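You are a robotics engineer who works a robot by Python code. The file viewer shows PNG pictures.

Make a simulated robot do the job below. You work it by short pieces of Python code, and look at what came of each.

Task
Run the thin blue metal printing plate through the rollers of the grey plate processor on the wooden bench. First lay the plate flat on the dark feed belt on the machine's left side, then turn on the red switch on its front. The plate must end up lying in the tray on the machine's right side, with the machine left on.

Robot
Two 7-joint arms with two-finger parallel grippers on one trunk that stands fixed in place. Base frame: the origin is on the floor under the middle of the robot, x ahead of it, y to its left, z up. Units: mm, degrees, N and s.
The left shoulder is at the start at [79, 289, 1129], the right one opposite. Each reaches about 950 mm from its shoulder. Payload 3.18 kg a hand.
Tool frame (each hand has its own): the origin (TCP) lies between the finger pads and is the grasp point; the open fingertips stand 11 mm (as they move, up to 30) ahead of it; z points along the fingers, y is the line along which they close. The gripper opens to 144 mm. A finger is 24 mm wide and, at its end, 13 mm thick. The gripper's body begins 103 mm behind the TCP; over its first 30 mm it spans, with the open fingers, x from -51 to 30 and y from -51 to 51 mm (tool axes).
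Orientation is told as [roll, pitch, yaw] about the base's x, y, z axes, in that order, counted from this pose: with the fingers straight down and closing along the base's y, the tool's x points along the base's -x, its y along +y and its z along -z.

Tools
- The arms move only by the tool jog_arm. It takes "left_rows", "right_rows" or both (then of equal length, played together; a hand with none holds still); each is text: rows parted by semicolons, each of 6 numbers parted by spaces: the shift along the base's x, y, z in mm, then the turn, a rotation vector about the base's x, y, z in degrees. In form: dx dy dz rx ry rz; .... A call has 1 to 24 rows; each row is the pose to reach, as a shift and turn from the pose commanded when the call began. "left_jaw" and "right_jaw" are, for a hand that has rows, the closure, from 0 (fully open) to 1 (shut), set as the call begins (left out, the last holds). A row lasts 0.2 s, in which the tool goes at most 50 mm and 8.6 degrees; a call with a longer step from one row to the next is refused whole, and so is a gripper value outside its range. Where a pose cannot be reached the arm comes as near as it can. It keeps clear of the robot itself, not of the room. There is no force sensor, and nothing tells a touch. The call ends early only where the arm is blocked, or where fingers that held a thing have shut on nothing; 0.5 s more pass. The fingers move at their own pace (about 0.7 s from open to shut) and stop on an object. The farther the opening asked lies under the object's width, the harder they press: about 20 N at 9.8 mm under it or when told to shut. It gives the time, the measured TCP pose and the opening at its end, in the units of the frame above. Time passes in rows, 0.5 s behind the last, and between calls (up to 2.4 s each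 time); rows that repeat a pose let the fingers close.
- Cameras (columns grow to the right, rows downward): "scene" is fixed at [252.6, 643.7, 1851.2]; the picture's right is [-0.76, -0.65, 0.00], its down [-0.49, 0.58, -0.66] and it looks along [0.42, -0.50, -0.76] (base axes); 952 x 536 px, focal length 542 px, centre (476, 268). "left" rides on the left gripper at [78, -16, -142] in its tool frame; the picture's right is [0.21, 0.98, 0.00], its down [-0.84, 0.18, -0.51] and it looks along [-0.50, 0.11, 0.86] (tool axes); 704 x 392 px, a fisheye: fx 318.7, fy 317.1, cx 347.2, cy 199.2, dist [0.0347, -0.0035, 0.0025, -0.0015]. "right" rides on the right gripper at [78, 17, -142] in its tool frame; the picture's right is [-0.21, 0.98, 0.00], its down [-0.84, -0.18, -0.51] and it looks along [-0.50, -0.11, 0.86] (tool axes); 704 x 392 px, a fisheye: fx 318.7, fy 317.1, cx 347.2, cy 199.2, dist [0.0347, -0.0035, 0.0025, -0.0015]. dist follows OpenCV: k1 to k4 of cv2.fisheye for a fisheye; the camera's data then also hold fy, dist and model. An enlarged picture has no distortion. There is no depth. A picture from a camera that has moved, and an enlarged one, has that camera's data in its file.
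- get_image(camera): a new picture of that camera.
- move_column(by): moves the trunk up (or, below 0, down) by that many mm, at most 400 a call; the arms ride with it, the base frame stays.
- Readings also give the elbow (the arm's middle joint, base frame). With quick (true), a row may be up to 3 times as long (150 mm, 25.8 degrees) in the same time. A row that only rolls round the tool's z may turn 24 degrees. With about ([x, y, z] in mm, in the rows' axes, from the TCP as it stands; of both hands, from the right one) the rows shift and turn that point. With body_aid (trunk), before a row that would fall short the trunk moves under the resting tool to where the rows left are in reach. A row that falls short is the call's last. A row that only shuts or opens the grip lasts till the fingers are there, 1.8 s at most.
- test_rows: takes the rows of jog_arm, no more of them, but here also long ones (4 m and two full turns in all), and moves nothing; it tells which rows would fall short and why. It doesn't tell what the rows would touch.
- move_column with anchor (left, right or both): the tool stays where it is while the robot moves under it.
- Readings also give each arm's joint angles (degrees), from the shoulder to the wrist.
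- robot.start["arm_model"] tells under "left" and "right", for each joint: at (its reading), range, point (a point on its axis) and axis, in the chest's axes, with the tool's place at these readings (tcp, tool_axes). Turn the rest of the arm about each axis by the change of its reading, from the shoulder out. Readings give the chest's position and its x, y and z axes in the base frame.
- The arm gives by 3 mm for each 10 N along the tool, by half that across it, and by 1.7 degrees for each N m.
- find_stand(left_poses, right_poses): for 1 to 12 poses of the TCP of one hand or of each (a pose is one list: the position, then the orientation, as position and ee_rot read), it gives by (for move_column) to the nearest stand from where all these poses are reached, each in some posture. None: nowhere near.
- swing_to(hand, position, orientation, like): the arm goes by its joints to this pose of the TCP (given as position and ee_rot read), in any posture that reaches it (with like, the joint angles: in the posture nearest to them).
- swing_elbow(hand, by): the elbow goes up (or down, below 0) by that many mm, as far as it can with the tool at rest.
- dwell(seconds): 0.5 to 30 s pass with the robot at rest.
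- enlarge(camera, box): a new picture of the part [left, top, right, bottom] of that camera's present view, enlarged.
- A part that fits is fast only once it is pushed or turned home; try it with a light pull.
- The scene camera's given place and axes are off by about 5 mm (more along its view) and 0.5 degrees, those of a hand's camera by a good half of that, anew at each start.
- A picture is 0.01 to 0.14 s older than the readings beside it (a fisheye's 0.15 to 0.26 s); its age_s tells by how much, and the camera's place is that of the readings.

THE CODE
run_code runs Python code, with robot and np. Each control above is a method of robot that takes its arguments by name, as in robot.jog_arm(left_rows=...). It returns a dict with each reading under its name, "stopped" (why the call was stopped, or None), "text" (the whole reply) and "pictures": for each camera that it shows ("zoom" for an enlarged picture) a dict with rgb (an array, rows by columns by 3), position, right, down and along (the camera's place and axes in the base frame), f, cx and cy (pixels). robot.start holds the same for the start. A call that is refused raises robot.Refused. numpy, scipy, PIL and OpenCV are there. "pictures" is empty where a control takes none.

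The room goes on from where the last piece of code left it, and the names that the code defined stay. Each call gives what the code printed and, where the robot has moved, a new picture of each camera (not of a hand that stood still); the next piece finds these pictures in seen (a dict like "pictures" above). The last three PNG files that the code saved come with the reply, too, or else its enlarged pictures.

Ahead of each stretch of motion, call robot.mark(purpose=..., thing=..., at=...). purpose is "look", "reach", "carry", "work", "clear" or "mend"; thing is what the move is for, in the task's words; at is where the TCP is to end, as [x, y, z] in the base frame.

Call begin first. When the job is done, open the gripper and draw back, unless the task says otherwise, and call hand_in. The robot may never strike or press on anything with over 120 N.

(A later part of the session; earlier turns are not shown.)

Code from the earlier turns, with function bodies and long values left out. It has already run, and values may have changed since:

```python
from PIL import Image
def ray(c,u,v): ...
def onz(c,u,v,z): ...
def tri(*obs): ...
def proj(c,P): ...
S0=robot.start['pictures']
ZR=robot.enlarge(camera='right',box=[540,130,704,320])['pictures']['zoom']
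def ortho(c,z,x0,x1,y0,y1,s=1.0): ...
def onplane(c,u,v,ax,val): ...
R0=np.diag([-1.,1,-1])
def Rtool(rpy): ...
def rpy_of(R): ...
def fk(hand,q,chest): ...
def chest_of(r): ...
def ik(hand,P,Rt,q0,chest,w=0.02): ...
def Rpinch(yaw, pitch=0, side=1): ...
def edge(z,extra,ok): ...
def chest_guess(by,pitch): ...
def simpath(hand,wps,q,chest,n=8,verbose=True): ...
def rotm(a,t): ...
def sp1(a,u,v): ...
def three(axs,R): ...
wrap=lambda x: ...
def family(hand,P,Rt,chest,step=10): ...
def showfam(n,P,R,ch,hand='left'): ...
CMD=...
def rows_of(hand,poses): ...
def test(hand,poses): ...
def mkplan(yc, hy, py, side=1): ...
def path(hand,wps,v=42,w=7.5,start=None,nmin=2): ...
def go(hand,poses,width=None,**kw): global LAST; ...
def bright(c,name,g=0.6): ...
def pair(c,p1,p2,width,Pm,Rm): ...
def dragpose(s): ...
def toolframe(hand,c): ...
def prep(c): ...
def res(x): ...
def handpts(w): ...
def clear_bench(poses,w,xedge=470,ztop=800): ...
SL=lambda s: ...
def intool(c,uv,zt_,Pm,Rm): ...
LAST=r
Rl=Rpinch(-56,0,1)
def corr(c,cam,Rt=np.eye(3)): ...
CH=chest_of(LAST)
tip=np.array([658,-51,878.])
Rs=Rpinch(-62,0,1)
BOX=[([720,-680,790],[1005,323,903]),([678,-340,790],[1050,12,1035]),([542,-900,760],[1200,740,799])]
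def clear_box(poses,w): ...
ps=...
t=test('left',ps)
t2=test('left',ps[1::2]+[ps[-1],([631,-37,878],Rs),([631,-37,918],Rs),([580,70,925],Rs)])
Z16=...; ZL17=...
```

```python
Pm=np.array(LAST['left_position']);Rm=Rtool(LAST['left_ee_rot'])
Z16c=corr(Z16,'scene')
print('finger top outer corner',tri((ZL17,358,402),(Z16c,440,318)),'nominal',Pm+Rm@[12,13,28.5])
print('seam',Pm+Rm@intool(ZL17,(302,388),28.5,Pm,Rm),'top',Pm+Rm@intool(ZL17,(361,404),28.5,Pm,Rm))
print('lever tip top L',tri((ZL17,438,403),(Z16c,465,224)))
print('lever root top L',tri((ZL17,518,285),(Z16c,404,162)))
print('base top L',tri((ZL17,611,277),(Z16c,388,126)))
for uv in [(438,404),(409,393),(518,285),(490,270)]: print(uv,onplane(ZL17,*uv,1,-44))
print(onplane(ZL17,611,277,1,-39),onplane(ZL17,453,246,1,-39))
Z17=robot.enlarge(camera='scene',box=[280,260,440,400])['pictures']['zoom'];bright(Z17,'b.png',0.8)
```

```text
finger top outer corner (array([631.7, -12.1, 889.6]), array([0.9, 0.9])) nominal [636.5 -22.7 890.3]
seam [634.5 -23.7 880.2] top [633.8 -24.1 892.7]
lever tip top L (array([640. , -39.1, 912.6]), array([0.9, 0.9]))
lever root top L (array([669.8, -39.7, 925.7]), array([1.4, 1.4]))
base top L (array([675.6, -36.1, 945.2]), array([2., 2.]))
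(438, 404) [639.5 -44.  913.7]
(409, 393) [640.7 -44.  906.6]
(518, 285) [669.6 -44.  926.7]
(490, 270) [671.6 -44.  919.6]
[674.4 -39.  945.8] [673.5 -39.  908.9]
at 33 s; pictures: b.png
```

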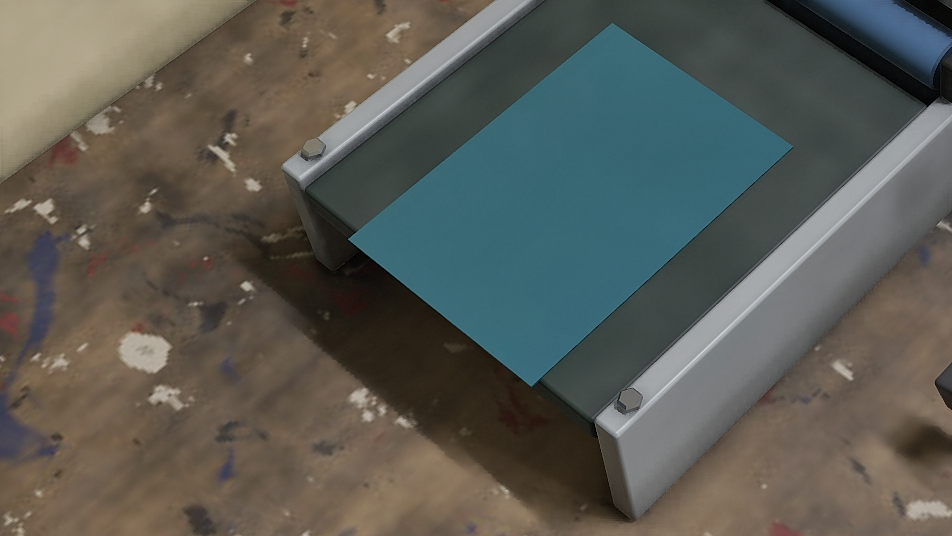

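```python
ps=[([617,-12,878.5],Rs),([625,-28,880],Rs),([630.5,-38.5,883],Rs),([631.5,-40.5,891],Rs),([631,-40.5,900],Rs),([630.5,-40.5,908],Rs),([630.5,-40.5,914],Rs),([630.5,-40.5,918.5],Rs)]
t=test('left',ps);print(t)
if t.startswith('every'):
    robot.mark(purpose='work',thing='red switch',at=[630.5,-40.5,918.5])
    r=go('left',ps)
    ZL18=robot.enlarge(camera='left',box=[260,40,480,260])['pictures']['zoom'];bright(ZL18,'a.png',0.7)
    Z18=robot.enlarge(camera='scene',box=[480,190,610,320])['pictures']['zoom'];bright(Z18,'b.png',0.9)
```

```text
every row is in reach
stopped None t 34.6 pos [630.4, -41.0, 917.7] err [-0.1 -0.5 -0.8] roterr [-0.05, 0.09, 0.1] w 0.0 q [100.3, 41.4, -90.1, 121.0, -19.4, -21.3, 15.0] elbow [424.7, 507.4, 944.7] chest [122.4, -0.4, 1033.2]
at 35 s; pictures: scene, left, a.png, b.png
```

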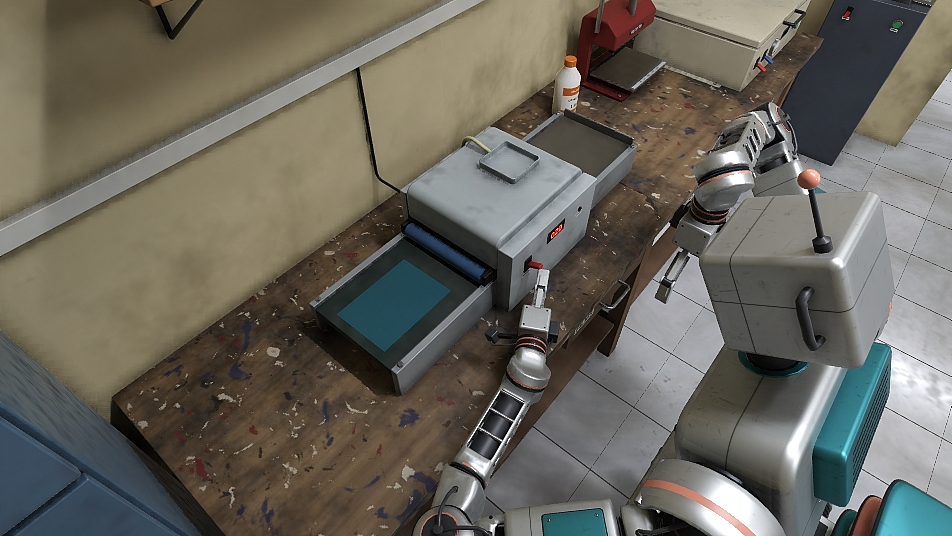

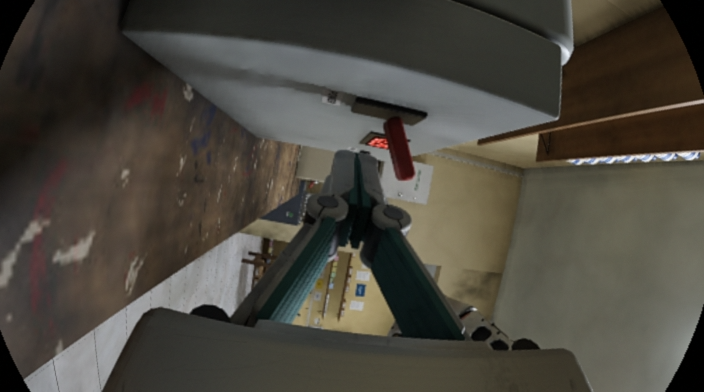

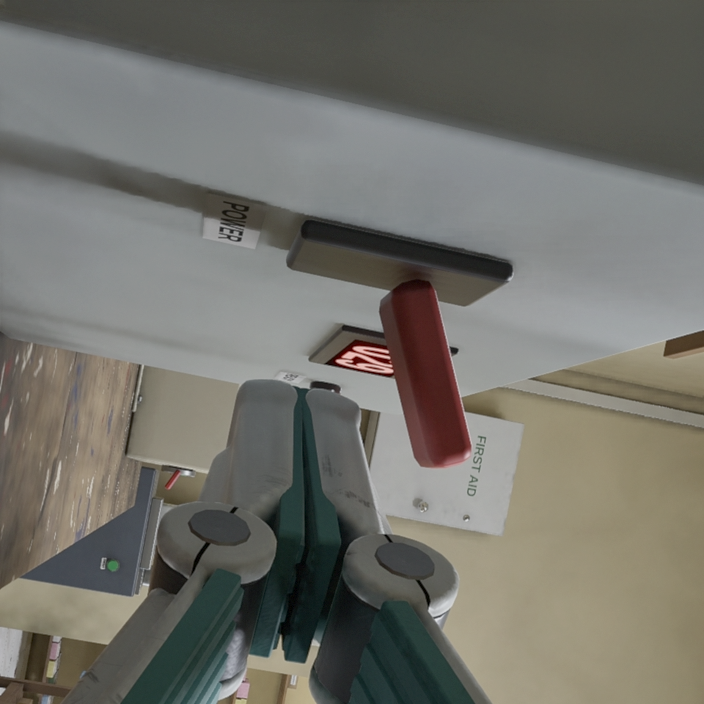

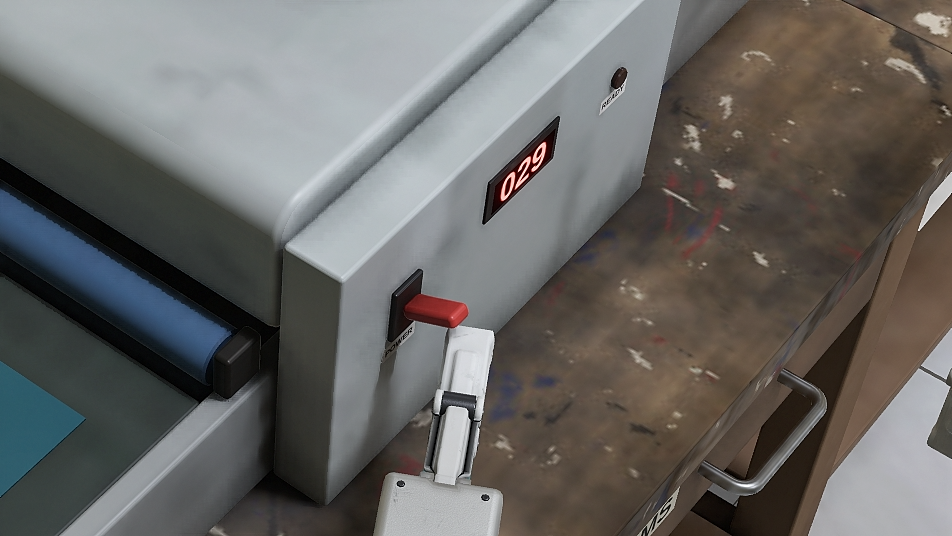

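```python
p1=[([625,-34,917],Rs),([612,-16,917],Rs),([603,0,918],Rs)]
end=([565,105,960],Rs)
t=test('left',p1+[end]);print(t)
if t.startswith('every'):
    robot.mark(purpose='clear',thing='red switch',at=end[0])
    r=go('left',p1)
    r=go('left',path('left',[end]),width=144)
    r=robot.dwell(seconds=6);print(r['time_s'])
```

```text
every row is in reach
stopped None t 38.9 pos [602.7, -1.3, 917.2] err [-0.3 -1.3 -0.8] roterr [-0.05, 0.09, 0.3] w 0.0 q [97.7, 49.1, -88.8, 127.5, -21.2, -19.9, 14.3] elbow [391.8, 544.0, 941.3] chest [122.4, -0.4, 1033.3]
stopped None t 40.4 pos [566.1, 106.7, 960.5] err [1.1 1.7 0.5] roterr [-0.22, -0.01, 0.1] w 144.1 q [92.7, 70.4, -77.3, 137.1, -25.0, -4.9, 15.2] elbow [281.4, 619.6, 968.7] chest [122.6, -0.4, 1033.2]
46.5
at 47 s; pictures: scene, left
```

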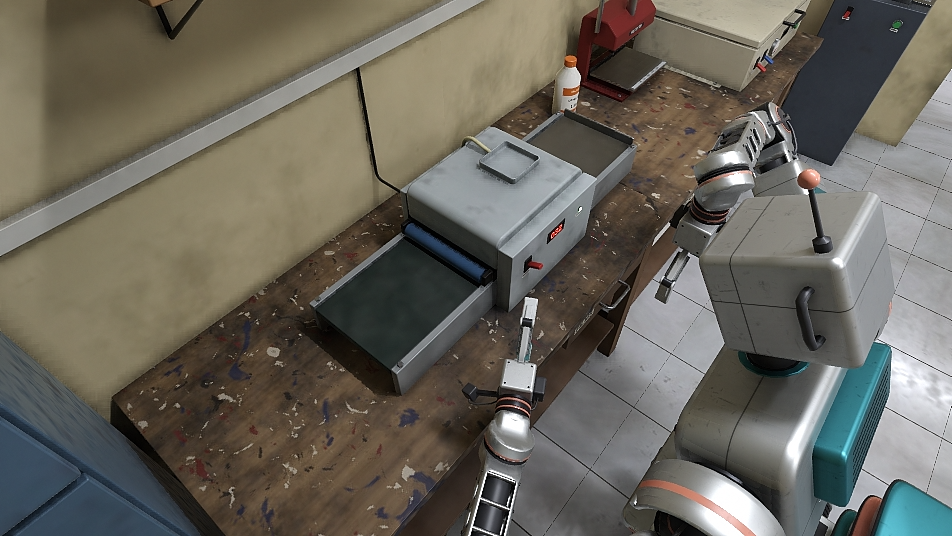

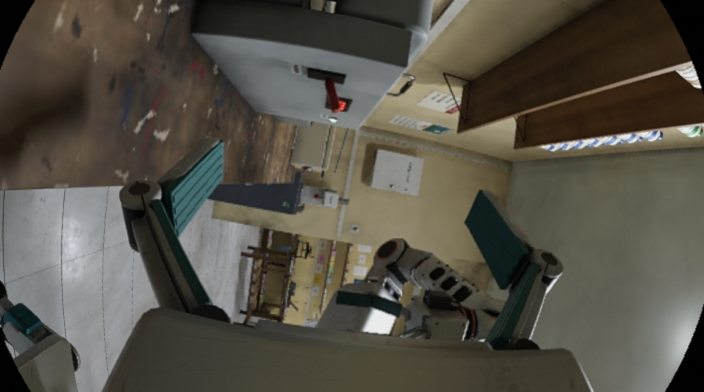

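```python
r=robot.dwell(seconds=7);print(r['time_s'])
Z19=robot.enlarge(camera='scene',box=[500,95,660,215])['pictures']['zoom']
ZR6=robot.enlarge(camera='right',box=[140,250,330,350])['pictures']['zoom']
```

```text
56.2
at 57 s; pictures: scene, 344_zoom.png, 345_zoom.png
```

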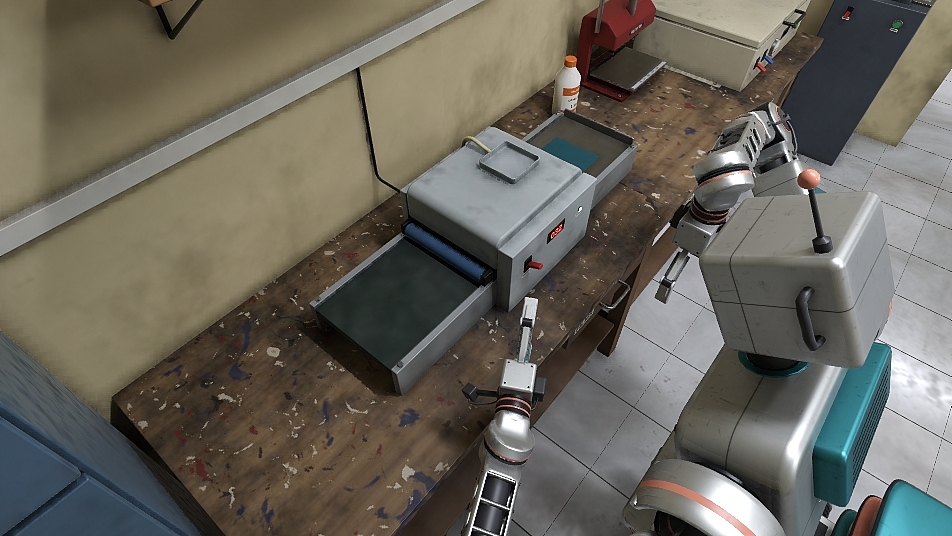

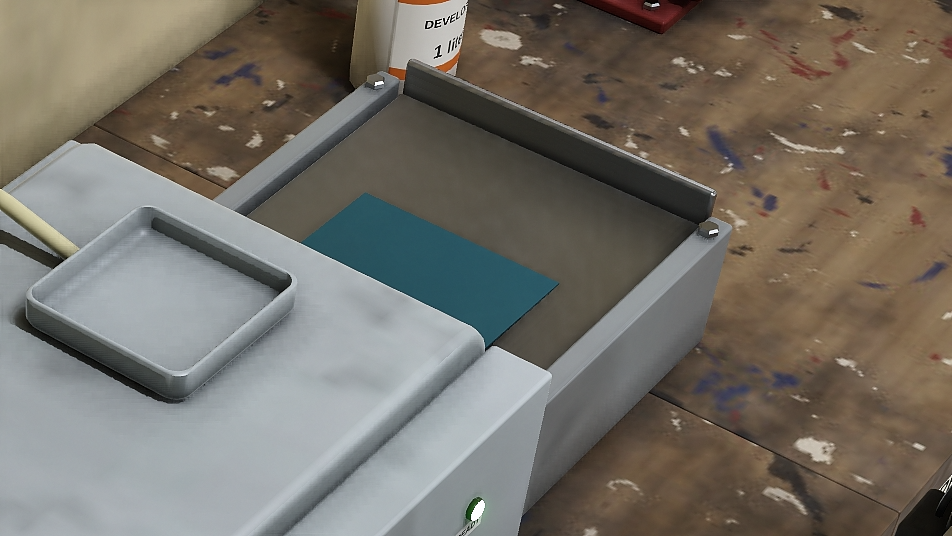

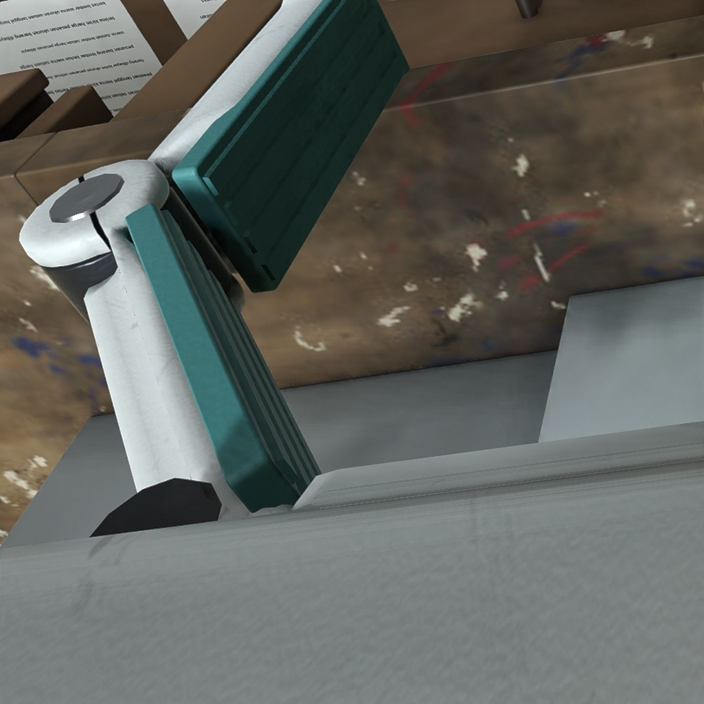

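```python
r=robot.dwell(seconds=3);print(r['time_s'])
Z20=robot.enlarge(camera='scene',box=[500,95,660,215])['pictures']['zoom']
for z in (865,875,884.5):
    a=onz(Z19,365,192,z);b=onz(Z19,559,284,z);print(z,a,b,np.linalg.norm(a-b))
print('tray far corner',onplane(Z19,402,95,0,993),onplane(Z19,250,213,0,993),'rail',onplane(Z19,400,80,0,993))
Image.fromarray(Z20['rgb']).save('a.png')
Image.fromarray(S0['right']['rgb'][270:360,170:330]).resize((960,540),Image.BICUBIC).save('b.png')
print('belt end at exit (start picture)',onz(S0['right'],270,319,888),onz(S0['right'],277,335,888),onz(ZR,33,216,888))
```

```text
62.1
865 [ 957.6 -564.4  865. ] [ 803.2 -563.3  865. ] 154.39494595976683
875 [ 950.5 -552.2  875. ] [ 797.6 -551.   875. ] 152.82939185350276
884.5 [ 943.7 -540.5  884.5] [ 792.3 -539.4  884.5] 151.34211545255187
tray far corner [ 993.  -658.3  878.8] [ 993.  -479.2  878.6] rail [ 993.  -652.6  893.7]
belt end at exit (start picture) [ 752.7 -392.2  888. ] [ 805.6 -397.8  888. ] [ 749.9 -390.2  888. ]
at 62 s; pictures: scene, a.png, b.png
```

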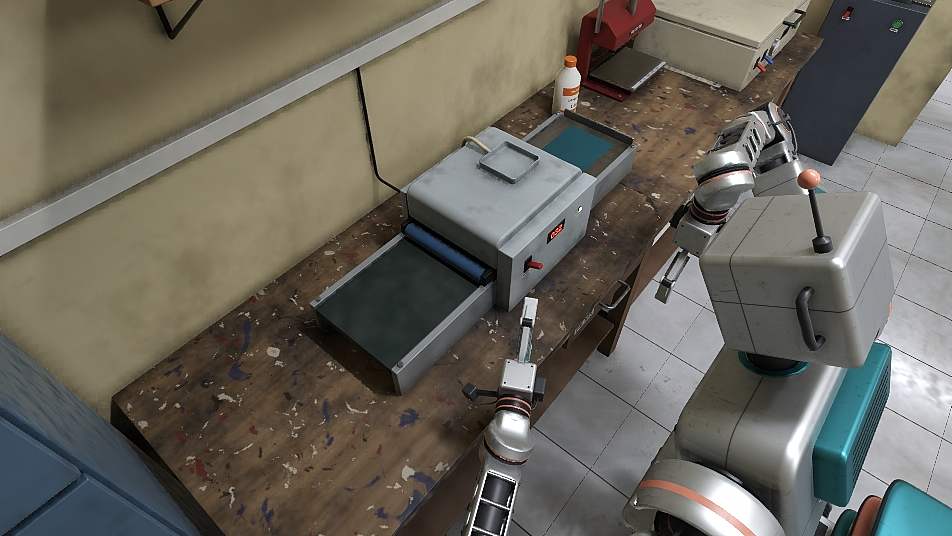

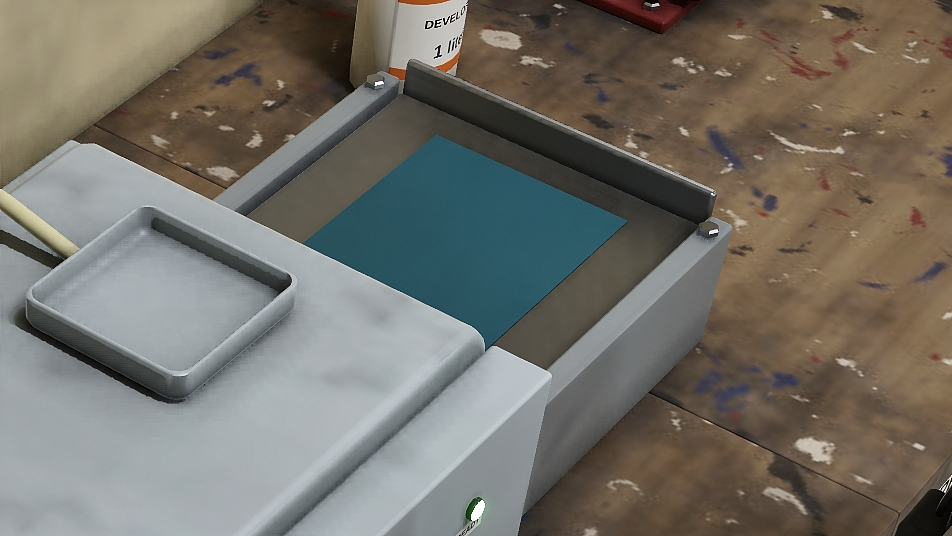

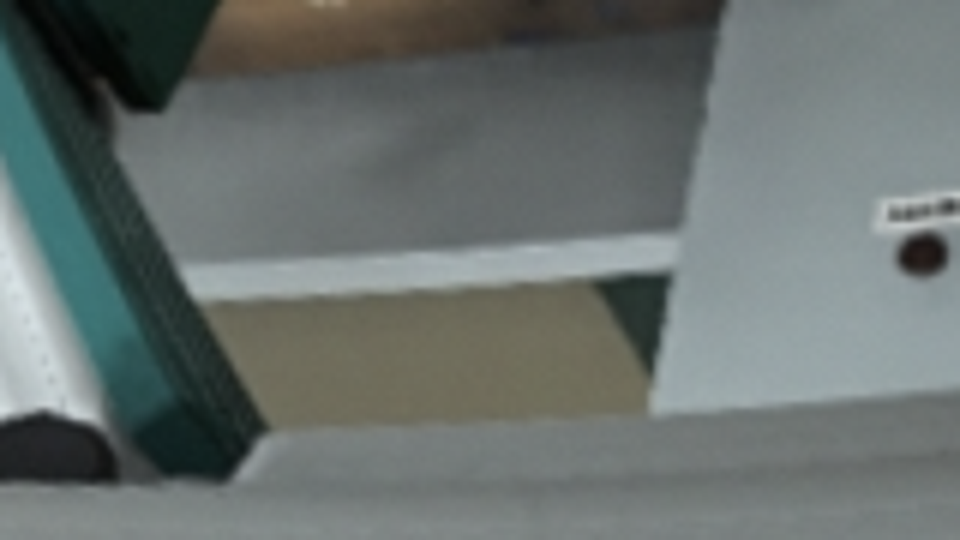

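```python
r=robot.dwell(seconds=1);print(r['time_s'])
Z21=robot.enlarge(camera='scene',box=[500,95,660,215])['pictures']['zoom']
def mask(c):
    x=c['rgb'].astype(int);return (x[...,2]-x[...,0]>35)&(x[...,1]-x[...,0]>30)
print(mask(Z20).sum(),mask(Z21).sum(),(mask(Z20)^mask(Z21)).sum())
a=onz(Z21,436,135,880);b=onz(Z21,627,221,880);print(a,b,np.linalg.norm(a-b),'rear edge y',a[1]+210)
Z22=robot.enlarge(camera='scene',box=[480,190,610,320])['pictures']['zoom']
```

```text
65.3
33762 33764 28
[ 947.  -631.7  880. ] [ 796.  -631.4  880. ] 151.01146445707587 rear edge y -421.7226200719208
at 66 s; pictures: scene, 351_zoom.png, 352_zoom.png
```

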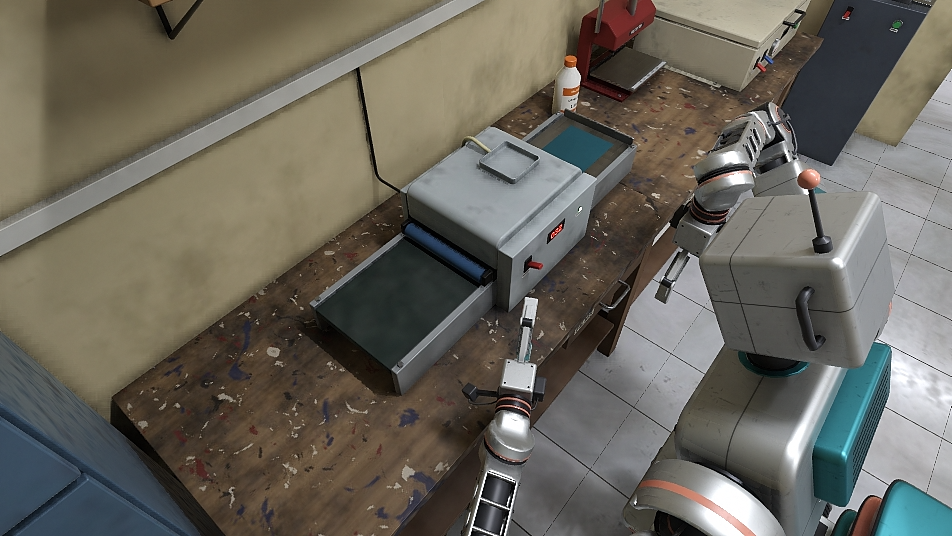

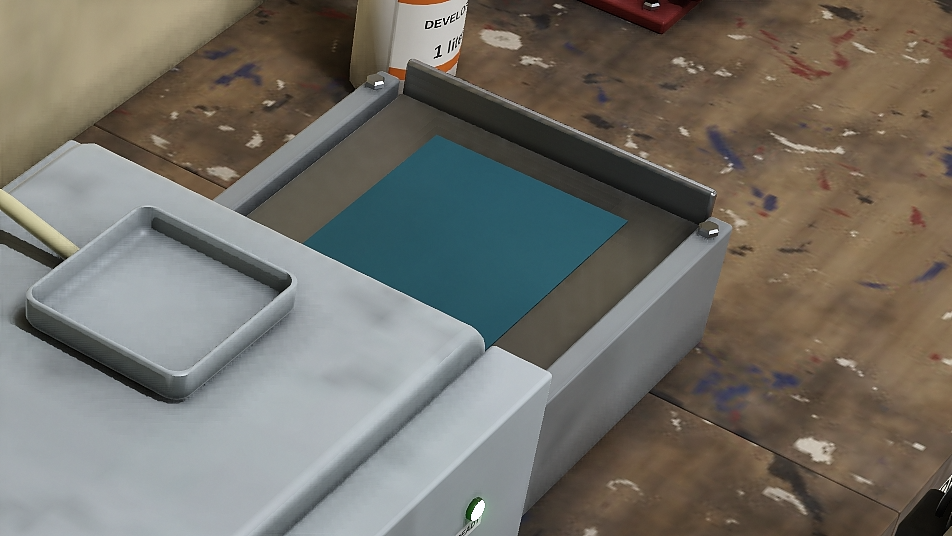

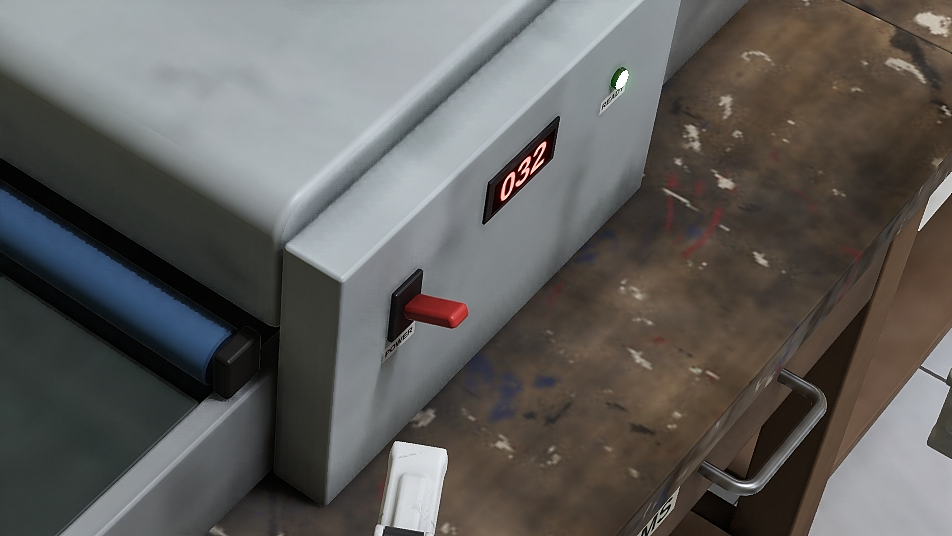

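Request:
hand_in()

```text
Handed in.
```

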